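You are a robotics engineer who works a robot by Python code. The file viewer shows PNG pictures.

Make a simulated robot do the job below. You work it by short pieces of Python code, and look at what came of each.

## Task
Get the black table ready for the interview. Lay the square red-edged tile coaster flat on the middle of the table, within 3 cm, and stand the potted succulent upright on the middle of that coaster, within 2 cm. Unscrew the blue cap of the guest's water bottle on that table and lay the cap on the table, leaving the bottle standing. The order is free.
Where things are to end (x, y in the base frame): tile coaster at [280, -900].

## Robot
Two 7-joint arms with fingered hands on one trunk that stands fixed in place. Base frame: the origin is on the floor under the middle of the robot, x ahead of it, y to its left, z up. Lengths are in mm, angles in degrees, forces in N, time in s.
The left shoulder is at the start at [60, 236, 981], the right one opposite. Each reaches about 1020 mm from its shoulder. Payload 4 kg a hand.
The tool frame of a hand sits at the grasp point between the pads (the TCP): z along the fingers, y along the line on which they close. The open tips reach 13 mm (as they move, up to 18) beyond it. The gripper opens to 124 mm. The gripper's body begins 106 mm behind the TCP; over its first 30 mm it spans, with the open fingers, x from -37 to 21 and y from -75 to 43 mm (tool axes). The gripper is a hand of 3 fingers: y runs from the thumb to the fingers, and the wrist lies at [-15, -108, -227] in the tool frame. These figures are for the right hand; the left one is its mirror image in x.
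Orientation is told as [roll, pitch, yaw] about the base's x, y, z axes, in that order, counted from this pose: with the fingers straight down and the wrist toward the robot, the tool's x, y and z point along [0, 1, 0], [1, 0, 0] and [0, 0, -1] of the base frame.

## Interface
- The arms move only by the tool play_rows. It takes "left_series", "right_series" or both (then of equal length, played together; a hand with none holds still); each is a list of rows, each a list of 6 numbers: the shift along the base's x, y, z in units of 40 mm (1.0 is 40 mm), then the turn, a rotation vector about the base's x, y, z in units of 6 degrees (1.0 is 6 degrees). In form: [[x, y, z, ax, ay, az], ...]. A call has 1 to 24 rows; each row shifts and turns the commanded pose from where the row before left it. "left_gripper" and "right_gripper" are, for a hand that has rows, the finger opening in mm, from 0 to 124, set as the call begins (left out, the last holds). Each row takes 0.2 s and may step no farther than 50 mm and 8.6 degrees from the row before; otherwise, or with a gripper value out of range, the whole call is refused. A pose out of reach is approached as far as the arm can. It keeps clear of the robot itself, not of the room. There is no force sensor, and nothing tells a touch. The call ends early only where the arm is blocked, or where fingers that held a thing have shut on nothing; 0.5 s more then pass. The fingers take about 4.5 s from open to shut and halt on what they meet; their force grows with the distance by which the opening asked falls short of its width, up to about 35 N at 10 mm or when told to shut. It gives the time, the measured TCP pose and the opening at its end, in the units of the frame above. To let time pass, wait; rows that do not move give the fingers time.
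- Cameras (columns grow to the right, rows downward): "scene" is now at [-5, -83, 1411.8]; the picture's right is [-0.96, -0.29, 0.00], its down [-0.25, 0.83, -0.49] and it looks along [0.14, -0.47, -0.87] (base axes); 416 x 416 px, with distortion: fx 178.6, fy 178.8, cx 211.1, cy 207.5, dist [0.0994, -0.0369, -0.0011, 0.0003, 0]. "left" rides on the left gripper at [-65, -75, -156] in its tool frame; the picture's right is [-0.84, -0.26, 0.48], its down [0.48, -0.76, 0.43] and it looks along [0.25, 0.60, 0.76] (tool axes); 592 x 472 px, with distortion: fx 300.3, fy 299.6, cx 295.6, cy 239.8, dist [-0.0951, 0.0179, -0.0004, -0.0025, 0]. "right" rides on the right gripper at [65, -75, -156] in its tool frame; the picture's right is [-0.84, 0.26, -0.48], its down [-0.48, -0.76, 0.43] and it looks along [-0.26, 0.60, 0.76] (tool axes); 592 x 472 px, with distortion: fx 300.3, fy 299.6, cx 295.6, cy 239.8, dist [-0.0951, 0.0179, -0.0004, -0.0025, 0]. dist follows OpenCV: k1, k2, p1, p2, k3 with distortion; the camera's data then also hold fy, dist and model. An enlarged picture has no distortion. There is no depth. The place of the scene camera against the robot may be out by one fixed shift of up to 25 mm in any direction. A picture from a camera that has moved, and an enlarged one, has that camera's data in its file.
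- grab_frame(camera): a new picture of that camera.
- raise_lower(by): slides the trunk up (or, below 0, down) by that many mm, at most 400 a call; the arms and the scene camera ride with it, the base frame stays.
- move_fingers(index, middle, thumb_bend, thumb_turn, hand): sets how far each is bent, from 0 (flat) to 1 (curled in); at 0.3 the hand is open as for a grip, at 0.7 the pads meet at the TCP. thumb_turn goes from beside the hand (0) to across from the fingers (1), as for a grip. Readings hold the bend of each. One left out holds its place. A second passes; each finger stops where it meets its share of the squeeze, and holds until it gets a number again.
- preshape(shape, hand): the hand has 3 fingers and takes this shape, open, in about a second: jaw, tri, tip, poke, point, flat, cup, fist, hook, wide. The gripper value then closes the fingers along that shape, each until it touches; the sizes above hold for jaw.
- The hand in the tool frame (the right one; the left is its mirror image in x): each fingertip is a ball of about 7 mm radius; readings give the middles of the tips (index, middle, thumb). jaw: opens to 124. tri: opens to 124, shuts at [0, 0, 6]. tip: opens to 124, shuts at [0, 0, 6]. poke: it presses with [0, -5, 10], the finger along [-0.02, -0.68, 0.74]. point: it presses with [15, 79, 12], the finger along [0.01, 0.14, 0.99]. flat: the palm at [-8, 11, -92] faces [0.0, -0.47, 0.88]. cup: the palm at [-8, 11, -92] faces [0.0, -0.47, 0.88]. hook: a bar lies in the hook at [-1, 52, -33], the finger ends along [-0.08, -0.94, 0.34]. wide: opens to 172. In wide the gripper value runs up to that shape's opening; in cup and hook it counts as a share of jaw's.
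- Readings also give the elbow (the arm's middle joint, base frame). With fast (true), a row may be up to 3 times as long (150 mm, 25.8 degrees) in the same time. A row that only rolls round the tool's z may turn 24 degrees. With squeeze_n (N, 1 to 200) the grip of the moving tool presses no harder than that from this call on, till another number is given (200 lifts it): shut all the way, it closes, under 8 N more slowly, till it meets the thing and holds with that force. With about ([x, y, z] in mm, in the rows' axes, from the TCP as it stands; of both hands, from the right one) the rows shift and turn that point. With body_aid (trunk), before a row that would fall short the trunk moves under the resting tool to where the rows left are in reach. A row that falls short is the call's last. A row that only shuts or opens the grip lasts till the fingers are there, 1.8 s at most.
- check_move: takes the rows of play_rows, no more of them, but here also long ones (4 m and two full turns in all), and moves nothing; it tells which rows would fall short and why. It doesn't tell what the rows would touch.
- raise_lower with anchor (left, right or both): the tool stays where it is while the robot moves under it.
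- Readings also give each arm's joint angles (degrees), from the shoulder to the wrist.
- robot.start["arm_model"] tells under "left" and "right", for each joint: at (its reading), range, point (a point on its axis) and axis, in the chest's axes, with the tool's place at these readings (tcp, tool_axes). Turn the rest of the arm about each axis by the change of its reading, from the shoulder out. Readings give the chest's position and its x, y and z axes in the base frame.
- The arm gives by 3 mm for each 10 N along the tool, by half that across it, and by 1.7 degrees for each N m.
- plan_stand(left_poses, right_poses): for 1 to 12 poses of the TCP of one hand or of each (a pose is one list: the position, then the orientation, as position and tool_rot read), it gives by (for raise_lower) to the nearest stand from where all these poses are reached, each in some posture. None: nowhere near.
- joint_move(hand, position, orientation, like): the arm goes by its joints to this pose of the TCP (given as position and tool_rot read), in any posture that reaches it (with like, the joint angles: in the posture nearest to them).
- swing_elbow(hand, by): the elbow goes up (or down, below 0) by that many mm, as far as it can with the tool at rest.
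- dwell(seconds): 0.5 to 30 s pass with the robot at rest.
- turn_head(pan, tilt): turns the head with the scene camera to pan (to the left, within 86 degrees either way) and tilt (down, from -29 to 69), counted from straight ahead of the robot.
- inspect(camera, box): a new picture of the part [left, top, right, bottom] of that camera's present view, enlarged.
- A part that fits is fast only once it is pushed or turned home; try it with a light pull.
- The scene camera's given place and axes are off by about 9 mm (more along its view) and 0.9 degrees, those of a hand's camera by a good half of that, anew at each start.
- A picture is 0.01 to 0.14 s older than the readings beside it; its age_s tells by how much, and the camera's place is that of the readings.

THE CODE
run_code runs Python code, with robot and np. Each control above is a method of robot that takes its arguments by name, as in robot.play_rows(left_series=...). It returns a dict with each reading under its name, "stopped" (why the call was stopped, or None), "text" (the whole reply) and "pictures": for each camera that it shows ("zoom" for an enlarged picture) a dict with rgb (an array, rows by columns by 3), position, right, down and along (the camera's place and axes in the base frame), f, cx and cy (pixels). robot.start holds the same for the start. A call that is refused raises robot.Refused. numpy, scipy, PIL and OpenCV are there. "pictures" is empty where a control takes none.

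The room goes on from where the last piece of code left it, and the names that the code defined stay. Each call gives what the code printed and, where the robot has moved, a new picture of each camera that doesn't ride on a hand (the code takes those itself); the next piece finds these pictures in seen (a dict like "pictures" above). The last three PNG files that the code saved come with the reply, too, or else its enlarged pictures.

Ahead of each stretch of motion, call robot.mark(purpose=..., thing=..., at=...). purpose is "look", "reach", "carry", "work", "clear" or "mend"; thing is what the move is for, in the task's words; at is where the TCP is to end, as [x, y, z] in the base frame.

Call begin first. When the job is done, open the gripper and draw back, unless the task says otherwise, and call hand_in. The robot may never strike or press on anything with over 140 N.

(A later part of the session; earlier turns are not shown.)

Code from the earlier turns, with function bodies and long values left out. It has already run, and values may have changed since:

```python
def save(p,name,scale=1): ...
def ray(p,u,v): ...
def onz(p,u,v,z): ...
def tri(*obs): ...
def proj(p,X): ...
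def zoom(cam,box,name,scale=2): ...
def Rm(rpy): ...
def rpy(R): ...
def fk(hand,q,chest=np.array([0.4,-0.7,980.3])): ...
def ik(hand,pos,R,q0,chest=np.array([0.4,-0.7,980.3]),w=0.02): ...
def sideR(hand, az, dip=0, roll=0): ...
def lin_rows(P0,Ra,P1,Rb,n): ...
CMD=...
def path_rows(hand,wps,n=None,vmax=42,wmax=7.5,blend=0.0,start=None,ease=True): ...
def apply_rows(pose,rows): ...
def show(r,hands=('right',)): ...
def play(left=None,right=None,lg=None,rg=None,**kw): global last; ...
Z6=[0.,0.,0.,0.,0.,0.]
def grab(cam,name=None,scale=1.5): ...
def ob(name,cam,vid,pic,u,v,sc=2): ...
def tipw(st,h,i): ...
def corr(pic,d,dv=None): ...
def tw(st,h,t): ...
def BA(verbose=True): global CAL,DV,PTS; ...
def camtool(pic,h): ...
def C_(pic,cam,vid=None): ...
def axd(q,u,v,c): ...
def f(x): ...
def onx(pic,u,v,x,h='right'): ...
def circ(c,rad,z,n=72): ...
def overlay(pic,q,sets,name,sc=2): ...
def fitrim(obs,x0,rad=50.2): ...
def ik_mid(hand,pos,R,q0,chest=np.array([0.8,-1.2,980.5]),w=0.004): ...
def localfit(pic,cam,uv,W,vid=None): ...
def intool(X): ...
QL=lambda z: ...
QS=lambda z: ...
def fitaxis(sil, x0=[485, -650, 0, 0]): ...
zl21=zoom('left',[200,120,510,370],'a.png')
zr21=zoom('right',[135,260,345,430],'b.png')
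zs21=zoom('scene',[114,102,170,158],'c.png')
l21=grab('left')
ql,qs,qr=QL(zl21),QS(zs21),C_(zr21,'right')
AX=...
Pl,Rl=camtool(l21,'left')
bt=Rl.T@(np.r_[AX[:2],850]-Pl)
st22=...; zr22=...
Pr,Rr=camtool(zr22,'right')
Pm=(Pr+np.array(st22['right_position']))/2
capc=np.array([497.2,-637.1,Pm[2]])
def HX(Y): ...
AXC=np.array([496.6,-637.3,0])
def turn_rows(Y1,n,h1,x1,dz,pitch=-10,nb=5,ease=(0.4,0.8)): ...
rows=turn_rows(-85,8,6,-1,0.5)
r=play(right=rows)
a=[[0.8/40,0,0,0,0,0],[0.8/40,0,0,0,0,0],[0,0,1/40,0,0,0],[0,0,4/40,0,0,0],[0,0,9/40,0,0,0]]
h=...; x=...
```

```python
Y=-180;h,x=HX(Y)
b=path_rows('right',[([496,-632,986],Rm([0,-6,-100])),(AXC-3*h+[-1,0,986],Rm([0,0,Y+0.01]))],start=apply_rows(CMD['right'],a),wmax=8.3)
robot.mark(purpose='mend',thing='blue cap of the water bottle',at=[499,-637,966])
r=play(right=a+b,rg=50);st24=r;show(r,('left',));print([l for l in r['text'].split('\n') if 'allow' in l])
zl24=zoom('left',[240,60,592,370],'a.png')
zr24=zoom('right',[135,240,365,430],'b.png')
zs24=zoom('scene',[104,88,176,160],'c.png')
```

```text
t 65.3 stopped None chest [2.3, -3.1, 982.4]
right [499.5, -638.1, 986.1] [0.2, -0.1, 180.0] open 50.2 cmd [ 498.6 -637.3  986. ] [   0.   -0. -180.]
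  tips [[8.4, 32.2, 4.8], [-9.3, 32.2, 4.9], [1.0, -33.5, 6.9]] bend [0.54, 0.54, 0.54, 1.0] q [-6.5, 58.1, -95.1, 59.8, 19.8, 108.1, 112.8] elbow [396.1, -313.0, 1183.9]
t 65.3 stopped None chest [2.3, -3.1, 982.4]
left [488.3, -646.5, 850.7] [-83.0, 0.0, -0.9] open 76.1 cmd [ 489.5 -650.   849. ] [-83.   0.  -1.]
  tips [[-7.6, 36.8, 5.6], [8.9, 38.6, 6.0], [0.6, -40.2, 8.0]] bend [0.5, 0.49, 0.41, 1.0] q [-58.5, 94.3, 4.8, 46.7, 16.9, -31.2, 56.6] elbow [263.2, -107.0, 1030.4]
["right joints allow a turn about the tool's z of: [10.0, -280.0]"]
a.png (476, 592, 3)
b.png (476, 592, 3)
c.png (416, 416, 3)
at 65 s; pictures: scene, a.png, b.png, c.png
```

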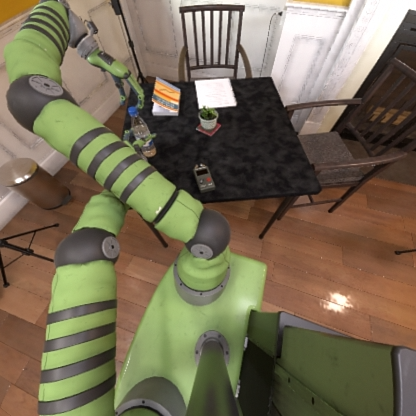

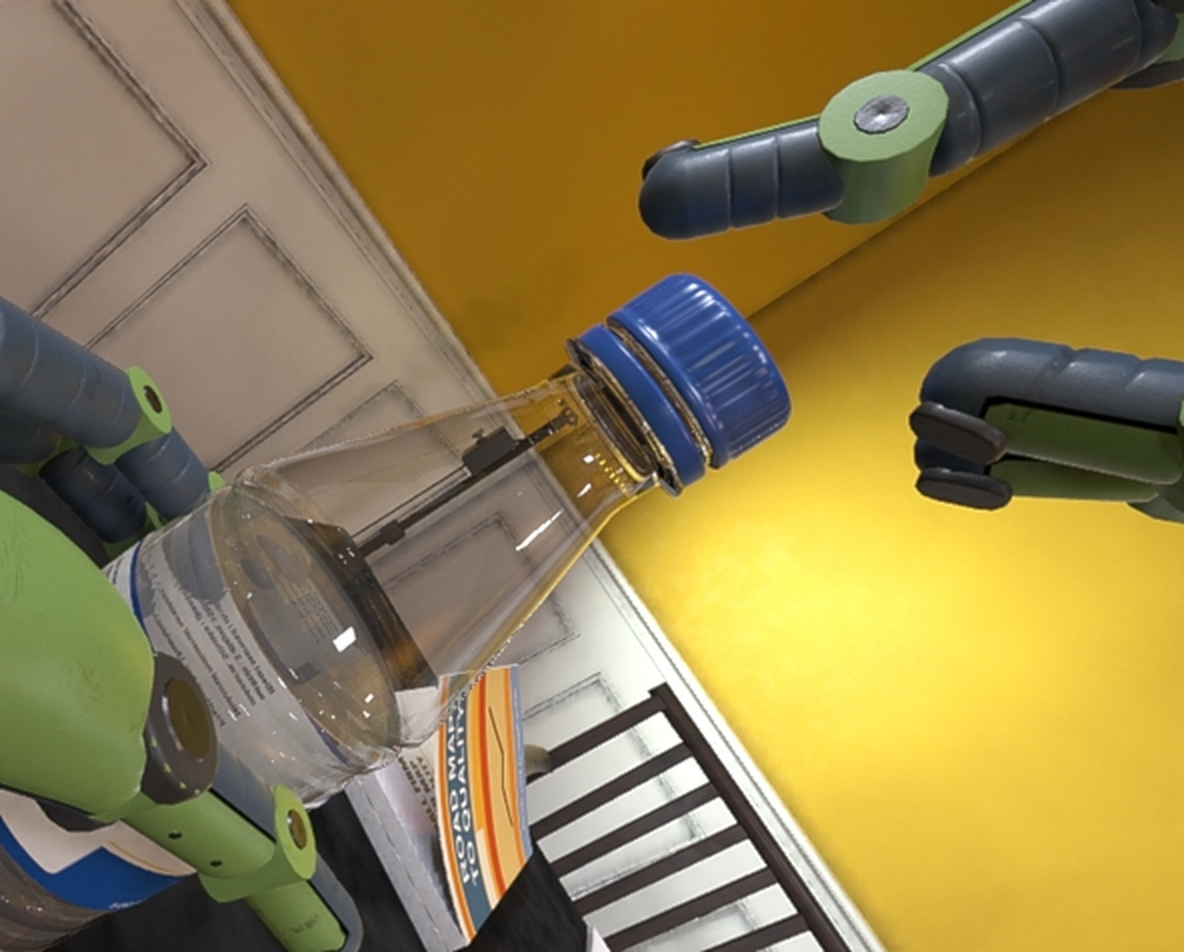

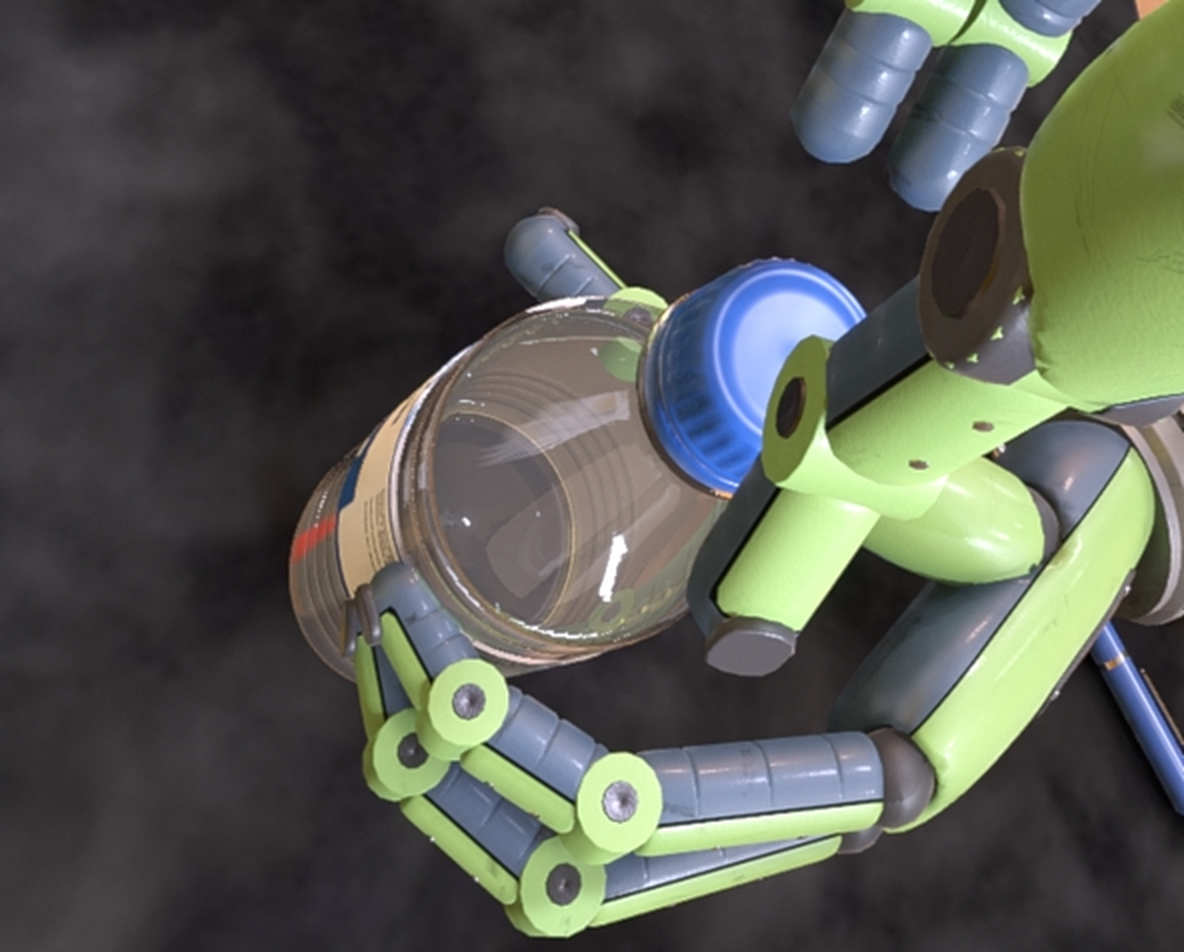

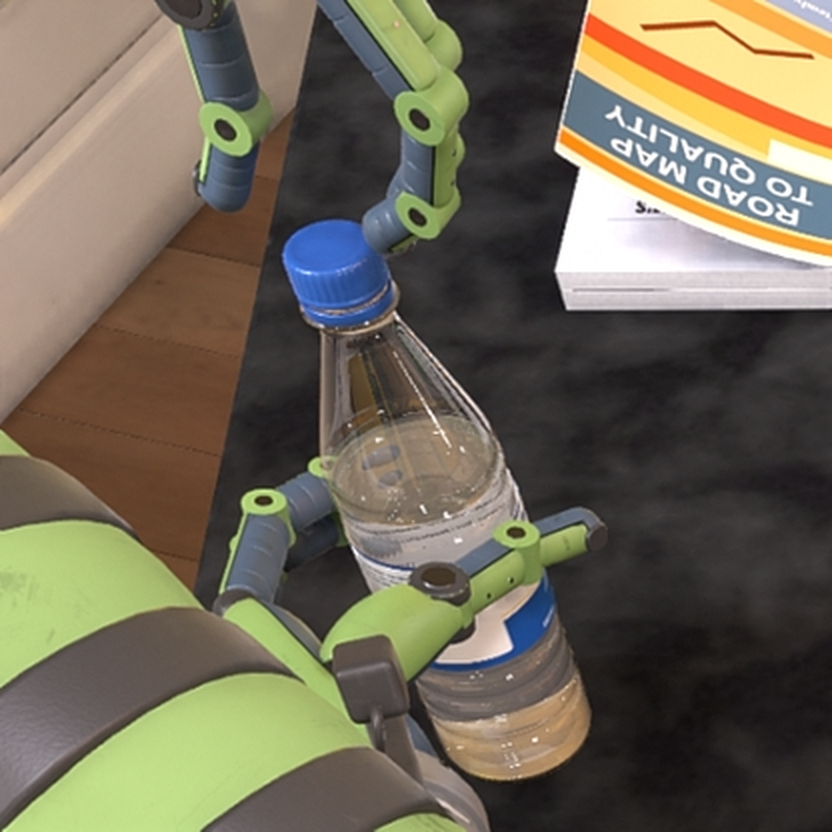

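```python
ql,qs,qr=QL(zl24),QS(zs24),C_(zr24,'right')
Pr,Rr=camtool(zr24,'right');print(Pr,rpy(Rr))
X,e=tri((ql,746/2,335/2),(qs,327/2,244/2));print(X,intool(X),e)
X,e=tri((ql,746/2,335/2),(qs,327/2,244/2),(qr,803/2,360/2));print(X,intool(X),e)
X2,e=tri((ql,746/2,335/2),(qr,803/2,360/2));print(X2,intool(X2),e)
Xr=onz(qr,803/2,360/2,966);print(Xr,intool(Xr))
for a_,b_ in [((686,193),(224,188)),((985,392),(385,229))]:
    T_,e=tri((ql,a_[0]/2,a_[1]/2),(qs,b_[0]/2,b_[1]/2));print(intool(T_),e)
overlay(zr24,qr,[(circ(Xr,15,965),'red'),(circ(Xr,15.3,954),'yellow')],'a.png')
```

```text
[ 500.06010428 -638.14306931  985.60779485] [   0.23121661   -0.0525327  -179.91389039]
[ 495.9 -634.4  967.3] [-3.8  4.1 18.3] [0.2, 0.2]
[ 496.9 -635.2  967. ] [-3.   3.1 18.6] [0.6, 0.5, 0.7]
[ 497.5 -635.6  967.7] [-2.6  2.5 17.9] [0.5, 0.5]
[ 497.16451337 -634.68711235  966.        ] [-3.5  2.9 19.6]
[ -0.4 -31.1   7.7] [0.3, 0.3]
[-7.7 33.2  4.9] [0.0, 0.0]
at 65 s; pictures: a.png
```

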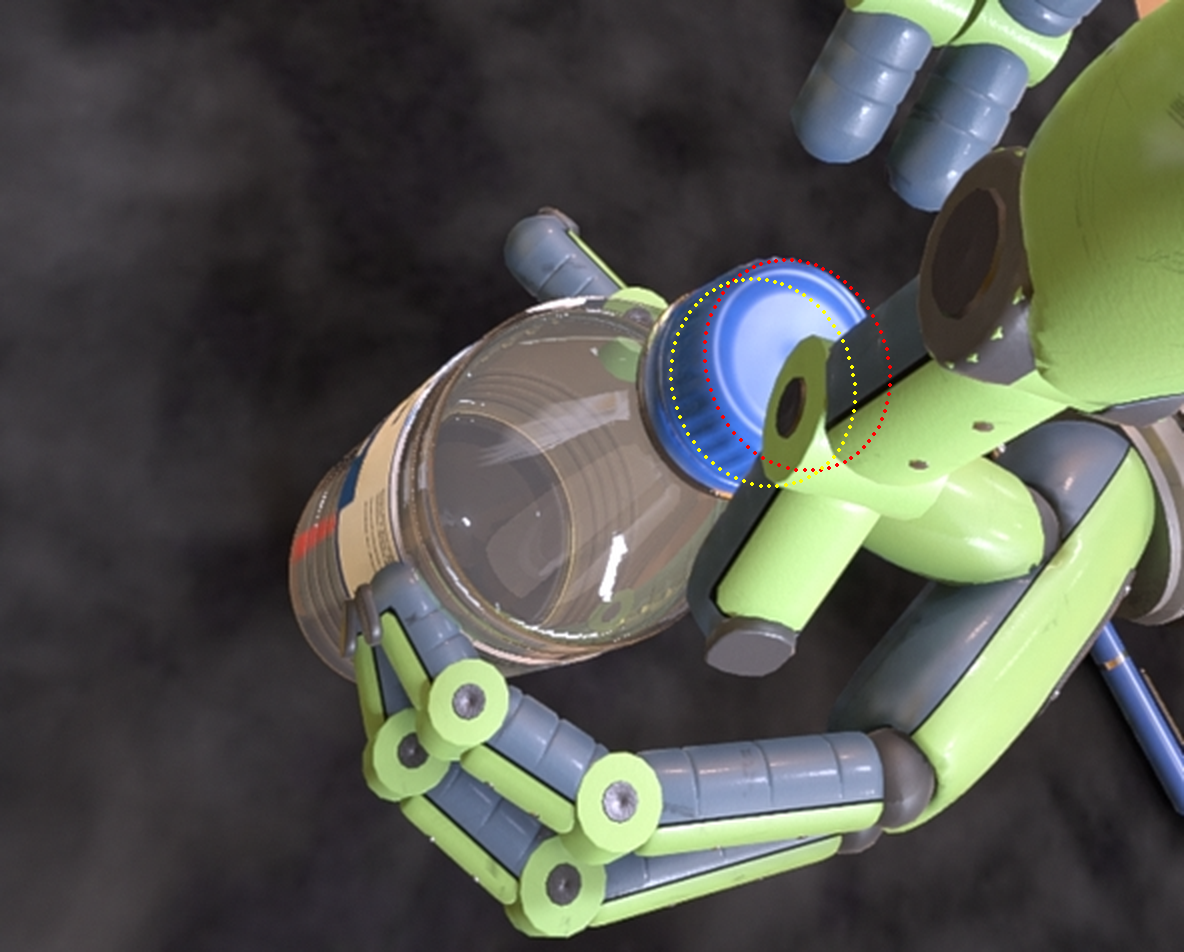

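```python
AXC=np.array([496.8,-635,0])
rows=path_rows('right',[([497.9,-633.2,966.6],None)],vmax=9)
r=play(right=rows,rg=44)
r=play(right=[Z6],rg=10);st25=r
zl25=zoom('left',[380,90,560,270],'a.png')
zr25=zoom('right',[220,220,360,390],'b.png')
zs25=zoom('scene',[110,88,160,138],'c.png')
```

```text
t 66.6 stopped None chest [2.3, -3.0, 982.4]
right [498.2, -634.8, 966.6] [0.1, 0.0, 180.0] open 41.9 cmd [ 497.9 -633.2  966.6] [   0.   -0. -180.]
  tips [[8.6, 29.0, 4.7], [-9.6, 29.0, 5.2], [0.8, -29.2, 7.4]] bend [0.56, 0.56, 0.57, 1.0] q [-7.3, 59.1, -94.5, 62.8, 20.4, 105.7, 113.4] elbow [401.8, -301.1, 1176.9]
t 68.1 stopped None chest [2.1, -2.7, 982.4]
right [497.8, -634.5, 966.3] [0.2, 0.1, 179.7] open 28.2 cmd [ 497.9 -633.2  966.6] [   0.   -0. -180.]
  tips [[9.9, 20.9, 4.7], [-9.7, 22.0, 4.9], [-1.0, -19.7, 9.2]] bend [0.61, 0.61, 0.61, 1.0] q [-7.2, 59.1, -94.5, 62.5, 20.5, 105.9, 113.6] elbow [402.1, -302.2, 1176.2]
a.png (476, 592, 3)
b.png (476, 592, 3)
c.png (416, 416, 3)
at 68 s; pictures: scene, a.png, b.png, c.png
```

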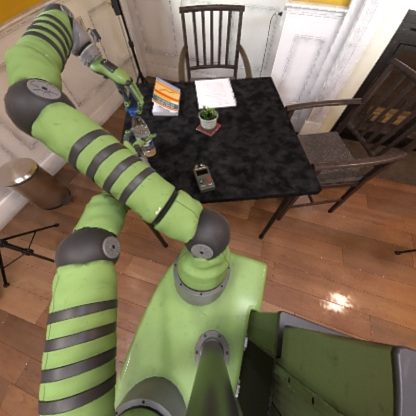

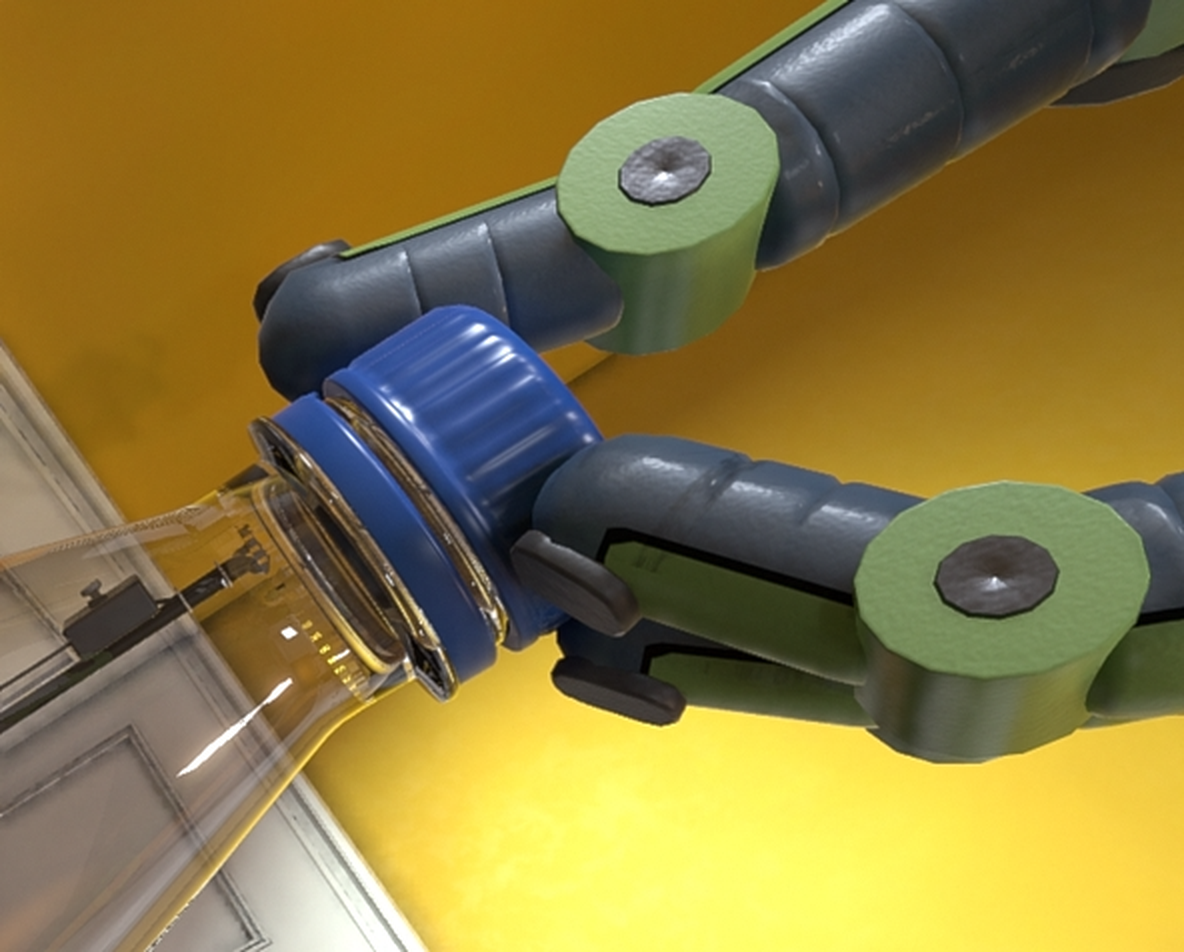

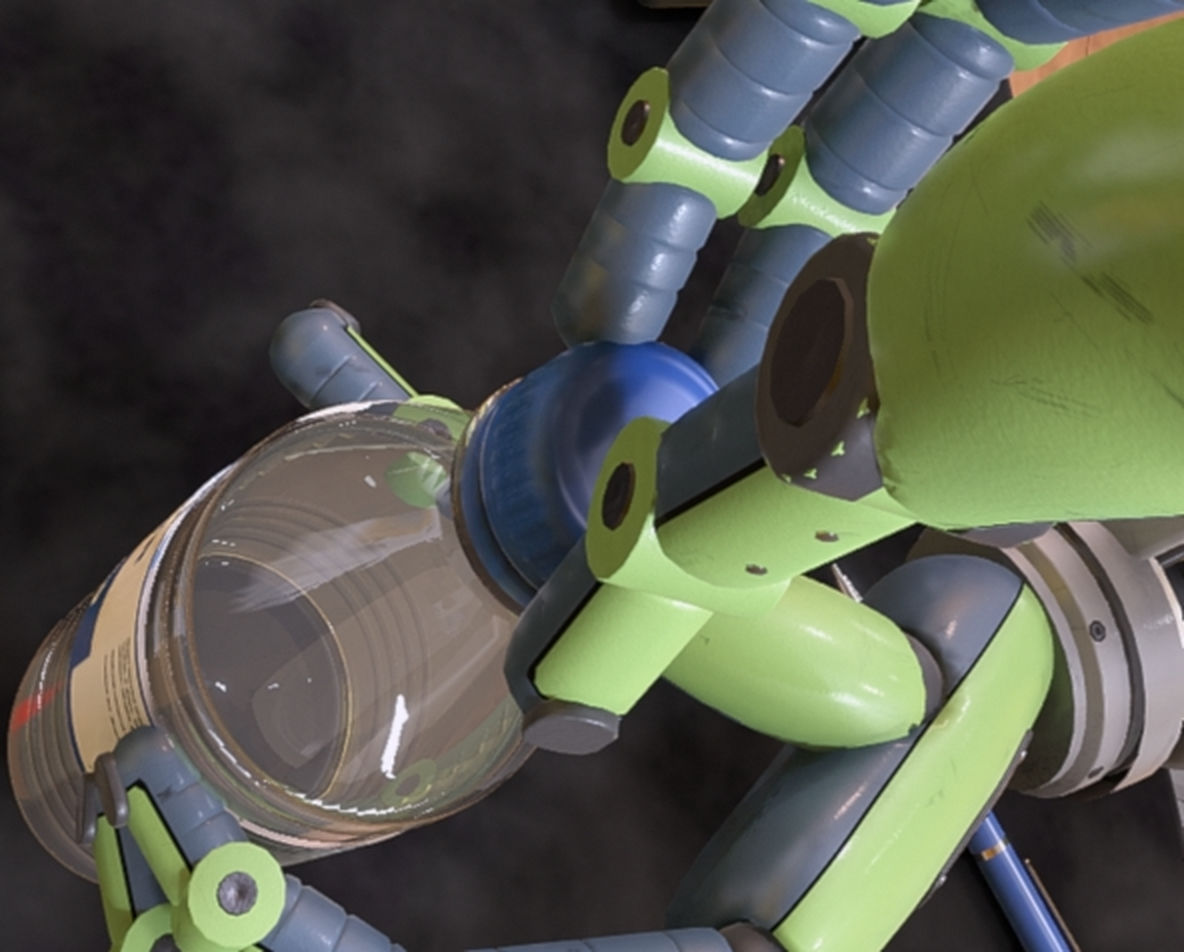

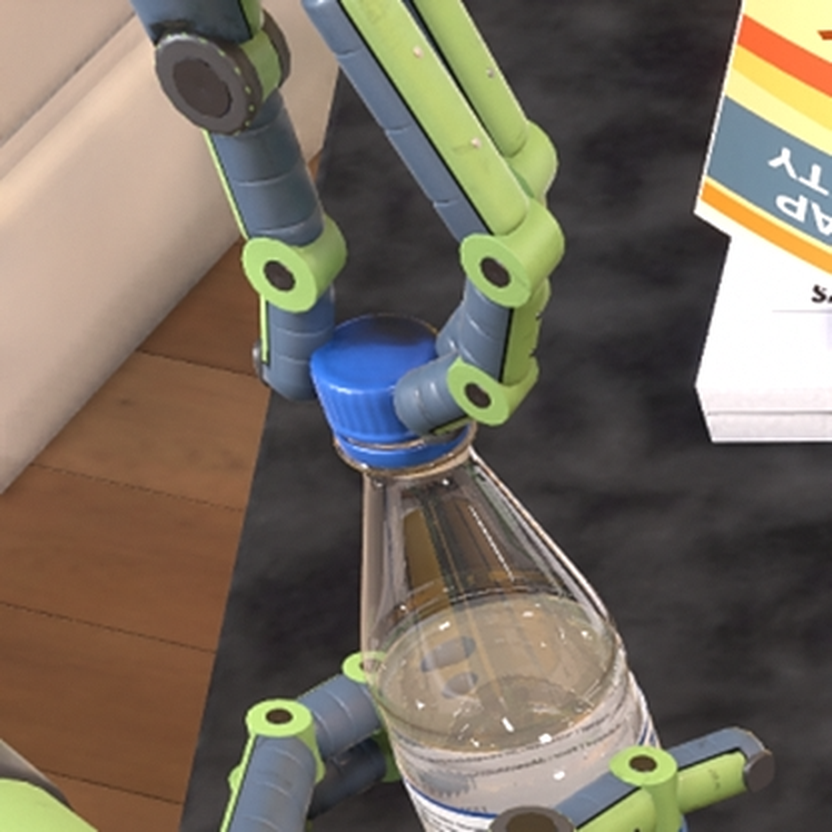

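```python
def turn_rows(Y0,Y1,n,h1,x1,dz,pitch=0,nb=5,ease=(0.4,0.8)):
    P,R=CMD['right'];h,x=HX(Y0);h0,x0=(AXC-P)@h,(AXC-P)@x
    w=np.ones(n)
    for i,f in enumerate(ease): w[i]=f;w[-1-i]=f
    ss=np.cumsum(w)/w.sum();rows=[];z0=P[2]
    for i,t in enumerate(ss):
        b=min(1,(i+1)/nb);Y=Y0+(Y1-Y0)*t;h,x=HX(Y)
        Pn=AXC-h*(h0+(h1-h0)*b)-x*(x0+(x1-x0)*b);Pn[2]=z0+dz*t;Rn=Rm([0,pitch,Y])
        rows+=lin_rows(P,R,Pn,Rn,1);P,R=Pn,Rn
    return rows
robot.mark(purpose='work',thing='blue cap of the water bottle',at=[497,-635,969])
r=play(right=turn_rows(-180,-130,8,1.1,1.8,0.5));st26=r;show(r,('left',))
zl26=zoom('left',[380,90,560,270],'a.png')
zr26=zoom('right',[220,220,360,390],'b.png')
zs26=zoom('scene',[110,96,174,160],'c.png')
```

```text
t 70.3 stopped None chest [1.9, -2.5, 982.3]
right [497.4, -633.0, 968.4] [-0.2, 0.0, -130.2] open 23.5 cmd [ 496.1 -633.   967.1] [   0.    0. -130.]
  tips [[8.7, 20.4, 4.5], [-8.6, 23.9, 5.2], [-11.8, -15.9, 6.6]] bend [0.62, 0.59, 0.63, 1.0] q [-25.7, 52.9, -94.6, 85.1, 7.2, 67.5, 78.5] elbow [363.4, -223.9, 1246.4]
t 70.3 stopped None chest [1.9, -2.5, 982.3]
left [487.1, -647.4, 851.4] [-83.0, -0.5, -0.4] open 75.4 cmd [ 489.5 -650.   849. ] [-83.   0.  -1.]
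  tips [[-8.0, 37.2, 6.3], [8.9, 38.6, 6.0], [-0.1, -41.8, 7.6]] bend [0.51, 0.49, 0.41, 1.0] q [-58.8, 94.4, 4.6, 46.8, 17.4, -31.9, 56.3] elbow [262.6, -105.6, 1030.9]
a.png (476, 592, 3)
b.png (476, 592, 3)
c.png (416, 416, 3)
at 70 s; pictures: scene, a.png, b.png, c.png
```

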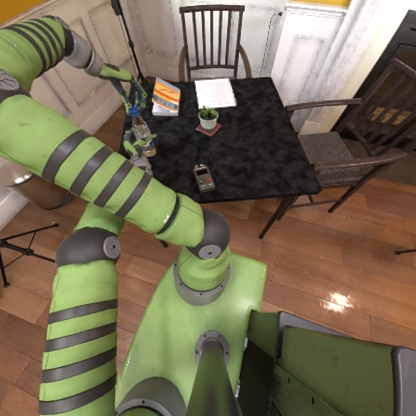

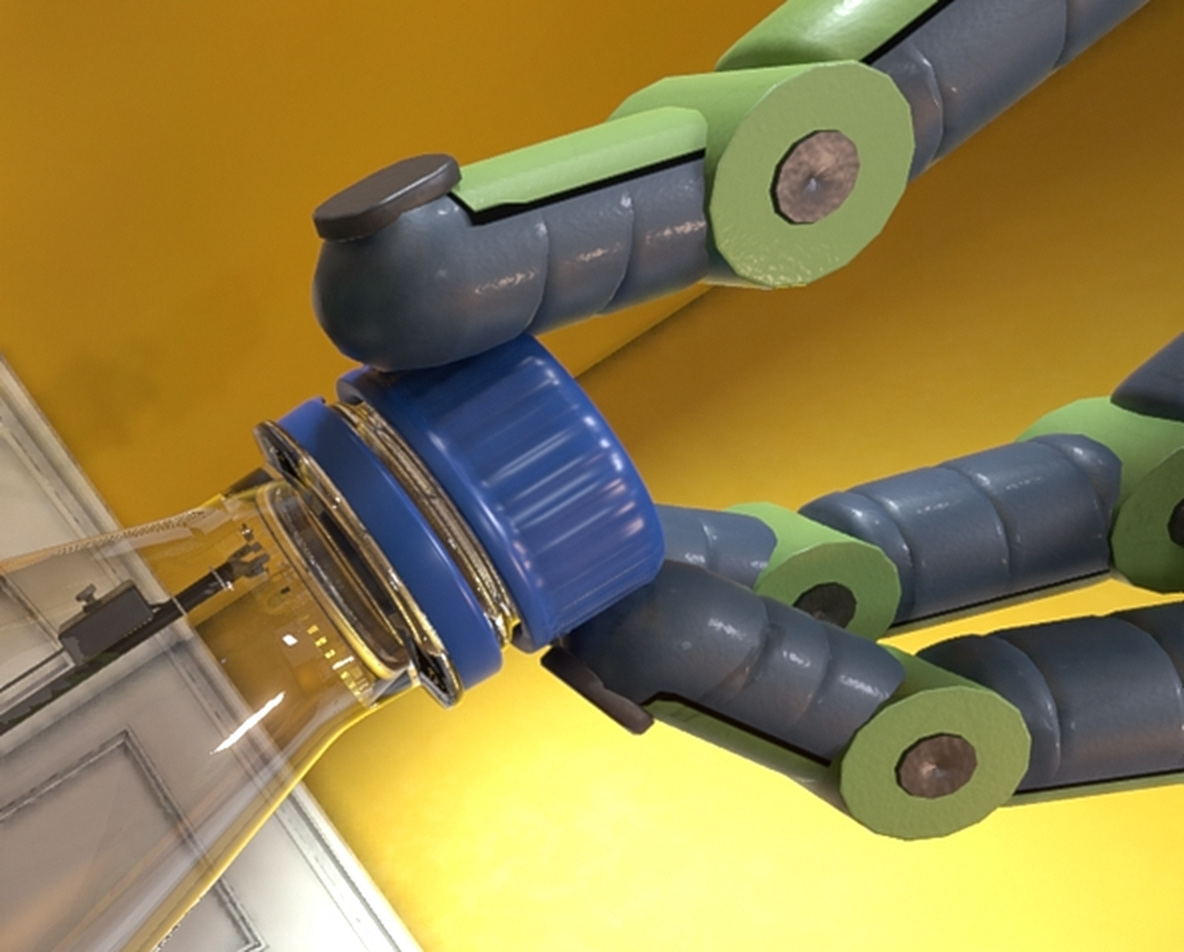

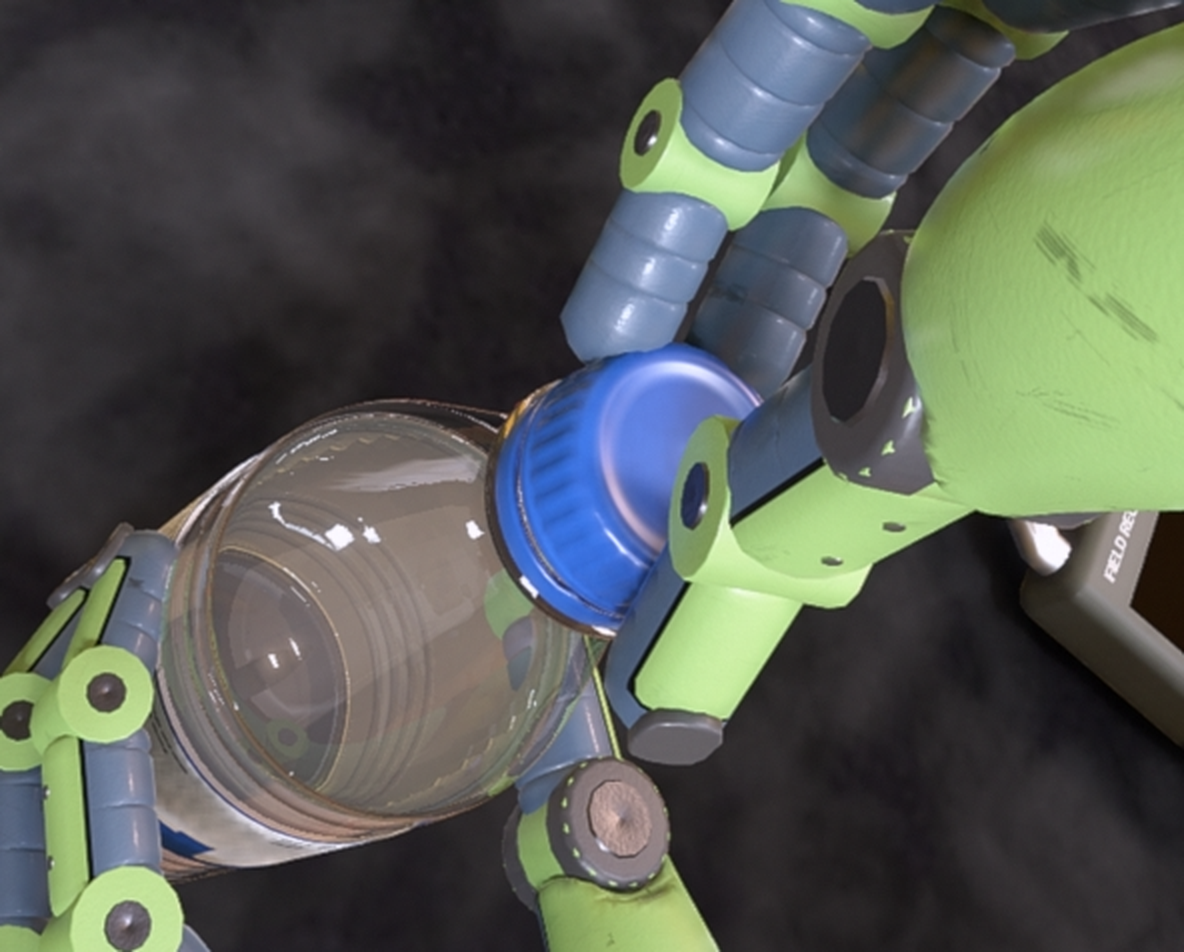

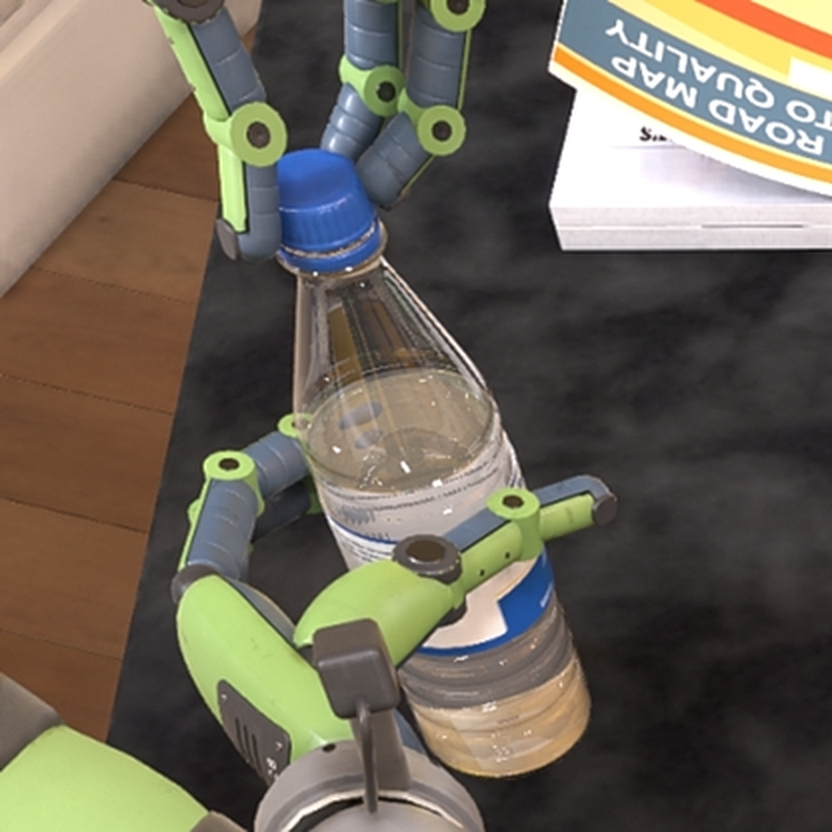

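```python
r=play(right=turn_rows(-130,-30,14,1.3,0.8,0.8),squeeze_n=14);st27=r;show(r,('left',))
zl27=zoom('left',[380,90,560,270],'a.png')
zr27=zoom('right',[220,220,360,390],'b.png')
zs27=zoom('scene',[110,96,174,160],'c.png')
```

```text
t 73.7 stopped None chest [1.3, -1.7, 981.8]
right [496.1, -635.1, 969.1] [0.0, 0.3, -30.0] open 27.3 cmd [ 495.3 -635.   967.9] [  0.   0. -30.]
  tips [[8.2, 21.9, 4.6], [-9.0, 22.4, 4.7], [-0.4, -20.4, 8.0]] bend [0.61, 0.6, 0.62, 1.0] q [-19.7, 4.9, -61.0, 104.1, -4.0, 24.3, -12.3] elbow [120.6, -383.5, 1345.6]
t 73.7 stopped None chest [1.3, -1.7, 981.8]
left [489.8, -648.2, 849.9] [-82.9, -0.1, -1.0] open 76.4 cmd [ 489.5 -650.   849. ] [-83.   0.  -1.]
  tips [[-7.7, 38.2, 6.1], [9.3, 40.5, 6.7], [0.3, -41.1, 8.0]] bend [0.5, 0.49, 0.41, 1.0] q [-58.5, 94.5, 4.8, 46.4, 16.9, -31.0, 56.6] elbow [261.1, -104.7, 1033.1]
a.png (476, 592, 3)
b.png (476, 592, 3)
c.png (416, 416, 3)
at 74 s; pictures: scene, a.png, b.png, c.png
```

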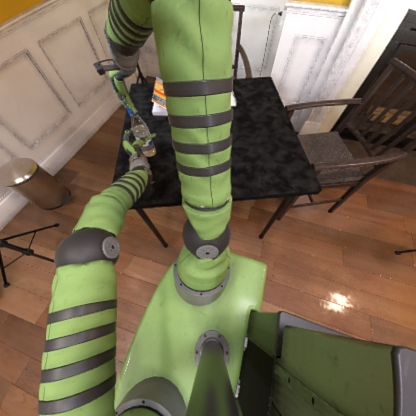

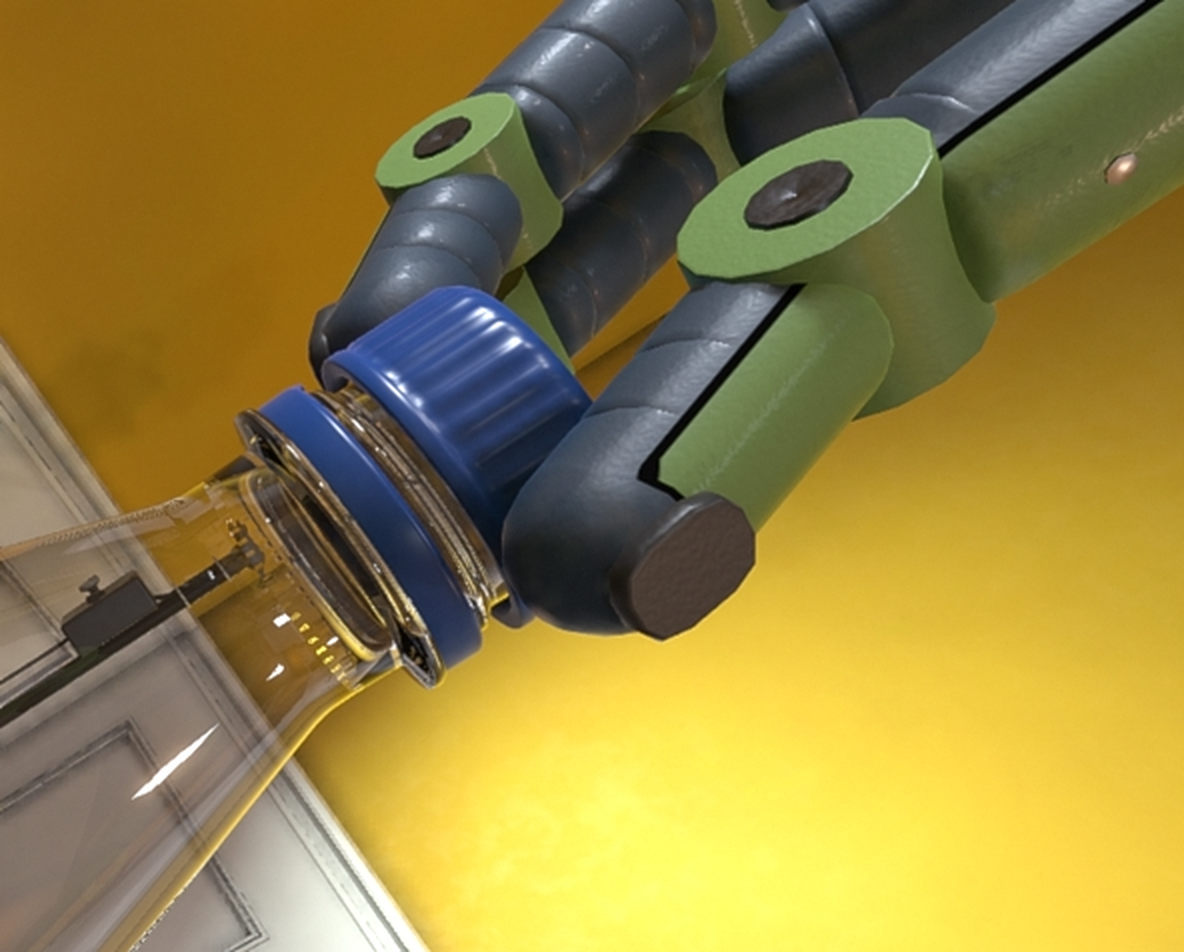

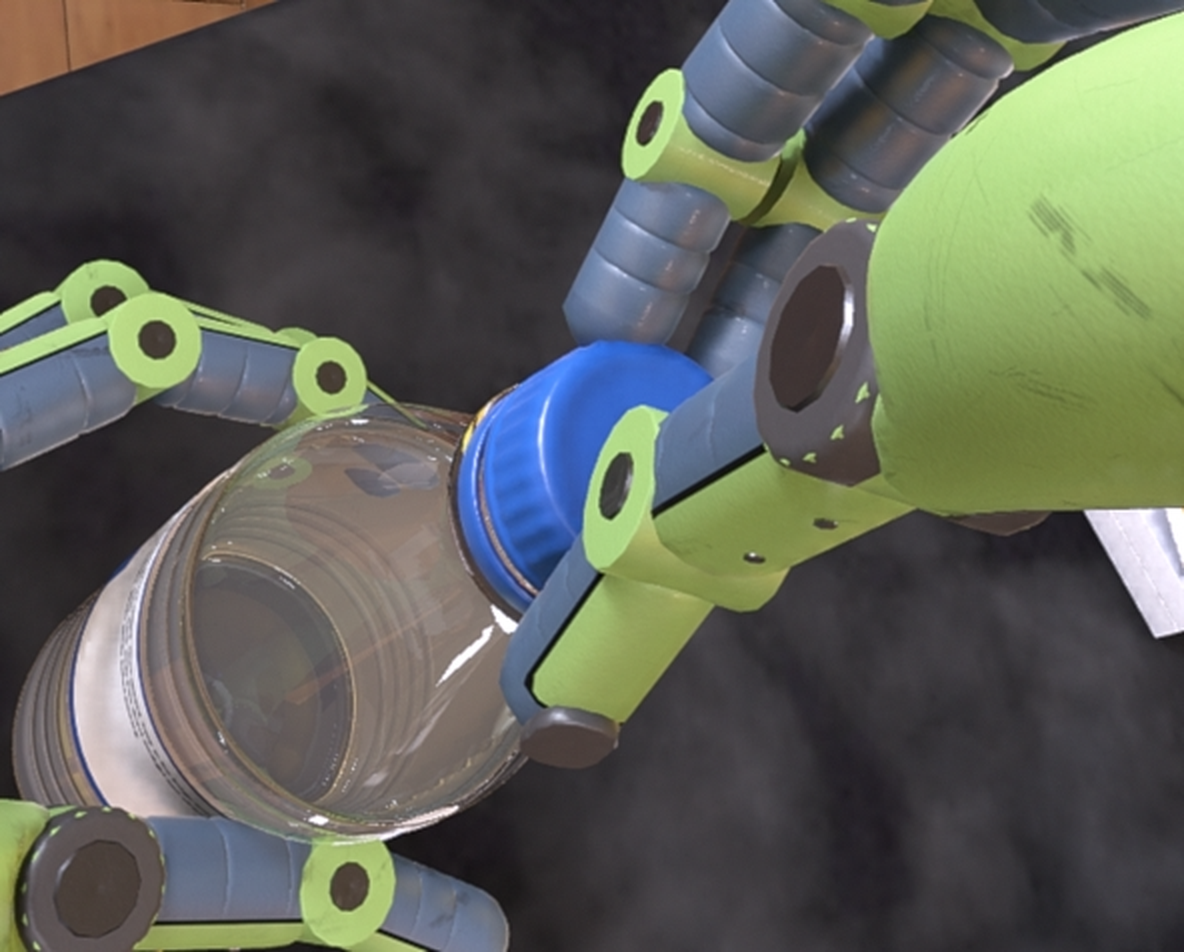

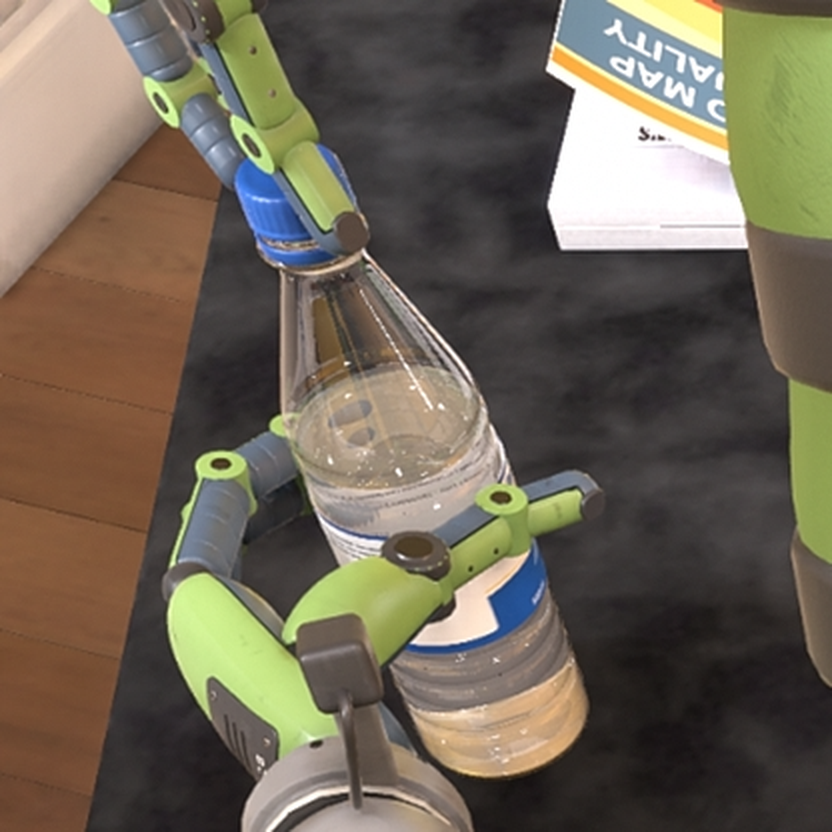

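```python
for Y1 in (105,100,95,90,85):
    rows=turn_rows(-30,Y1,18,1.3,0.8,1.2)+[[0,0,1.2/40,0,0,0]]*2
    c=robot.check_move(right_series=rows)['text'];print(Y1,c.split('\n')[0])
    if 'every row' in c: break
Y1-=3
rows=turn_rows(-30,Y1,18,1.3,0.8,1.2)+[[0,0,1.2/40,0,0,0]]*2
r=play(right=rows);st28=r;show(r,('left',))
zl28=zoom('left',[380,90,560,270],'a.png')
zr28=zoom('right',[220,220,360,390],'b.png')
zs28=zoom('scene',[110,96,174,160],'c.png')
```

```text
105 every row is in reach
t 77.9 stopped None chest [1.8, -2.1, 982.0]
right [498.2, -636.9, 971.9] [0.2, -0.1, 102.0] open 27.3 cmd [ 497.9 -636.1  971.5] [  0.   0. 102.]
  tips [[8.2, 20.0, 4.7], [-9.0, 22.4, 4.7], [-0.4, -20.4, 8.0]] bend [0.61, 0.6, 0.62, 1.0] q [26.0, 35.0, -28.2, 52.7, 21.3, 112.4, -147.5] elbow [282.3, -461.2, 1224.7]
t 77.9 stopped None chest [1.8, -2.1, 982.0]
left [489.3, -646.5, 850.0] [-83.0, -0.4, -0.8] open 76.0 cmd [ 489.5 -650.   849. ] [-83.   0.  -1.]
  tips [[-7.7, 38.2, 6.1], [9.3, 40.5, 6.7], [0.3, -41.1, 8.0]] bend [0.5, 0.49, 0.41, 1.0] q [-58.5, 94.2, 4.8, 47.0, 16.8, -31.6, 56.7] elbow [262.3, -106.4, 1034.1]
a.png (476, 592, 3)
b.png (476, 592, 3)
c.png (416, 416, 3)
at 78 s; pictures: scene, a.png, b.png, c.png
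```

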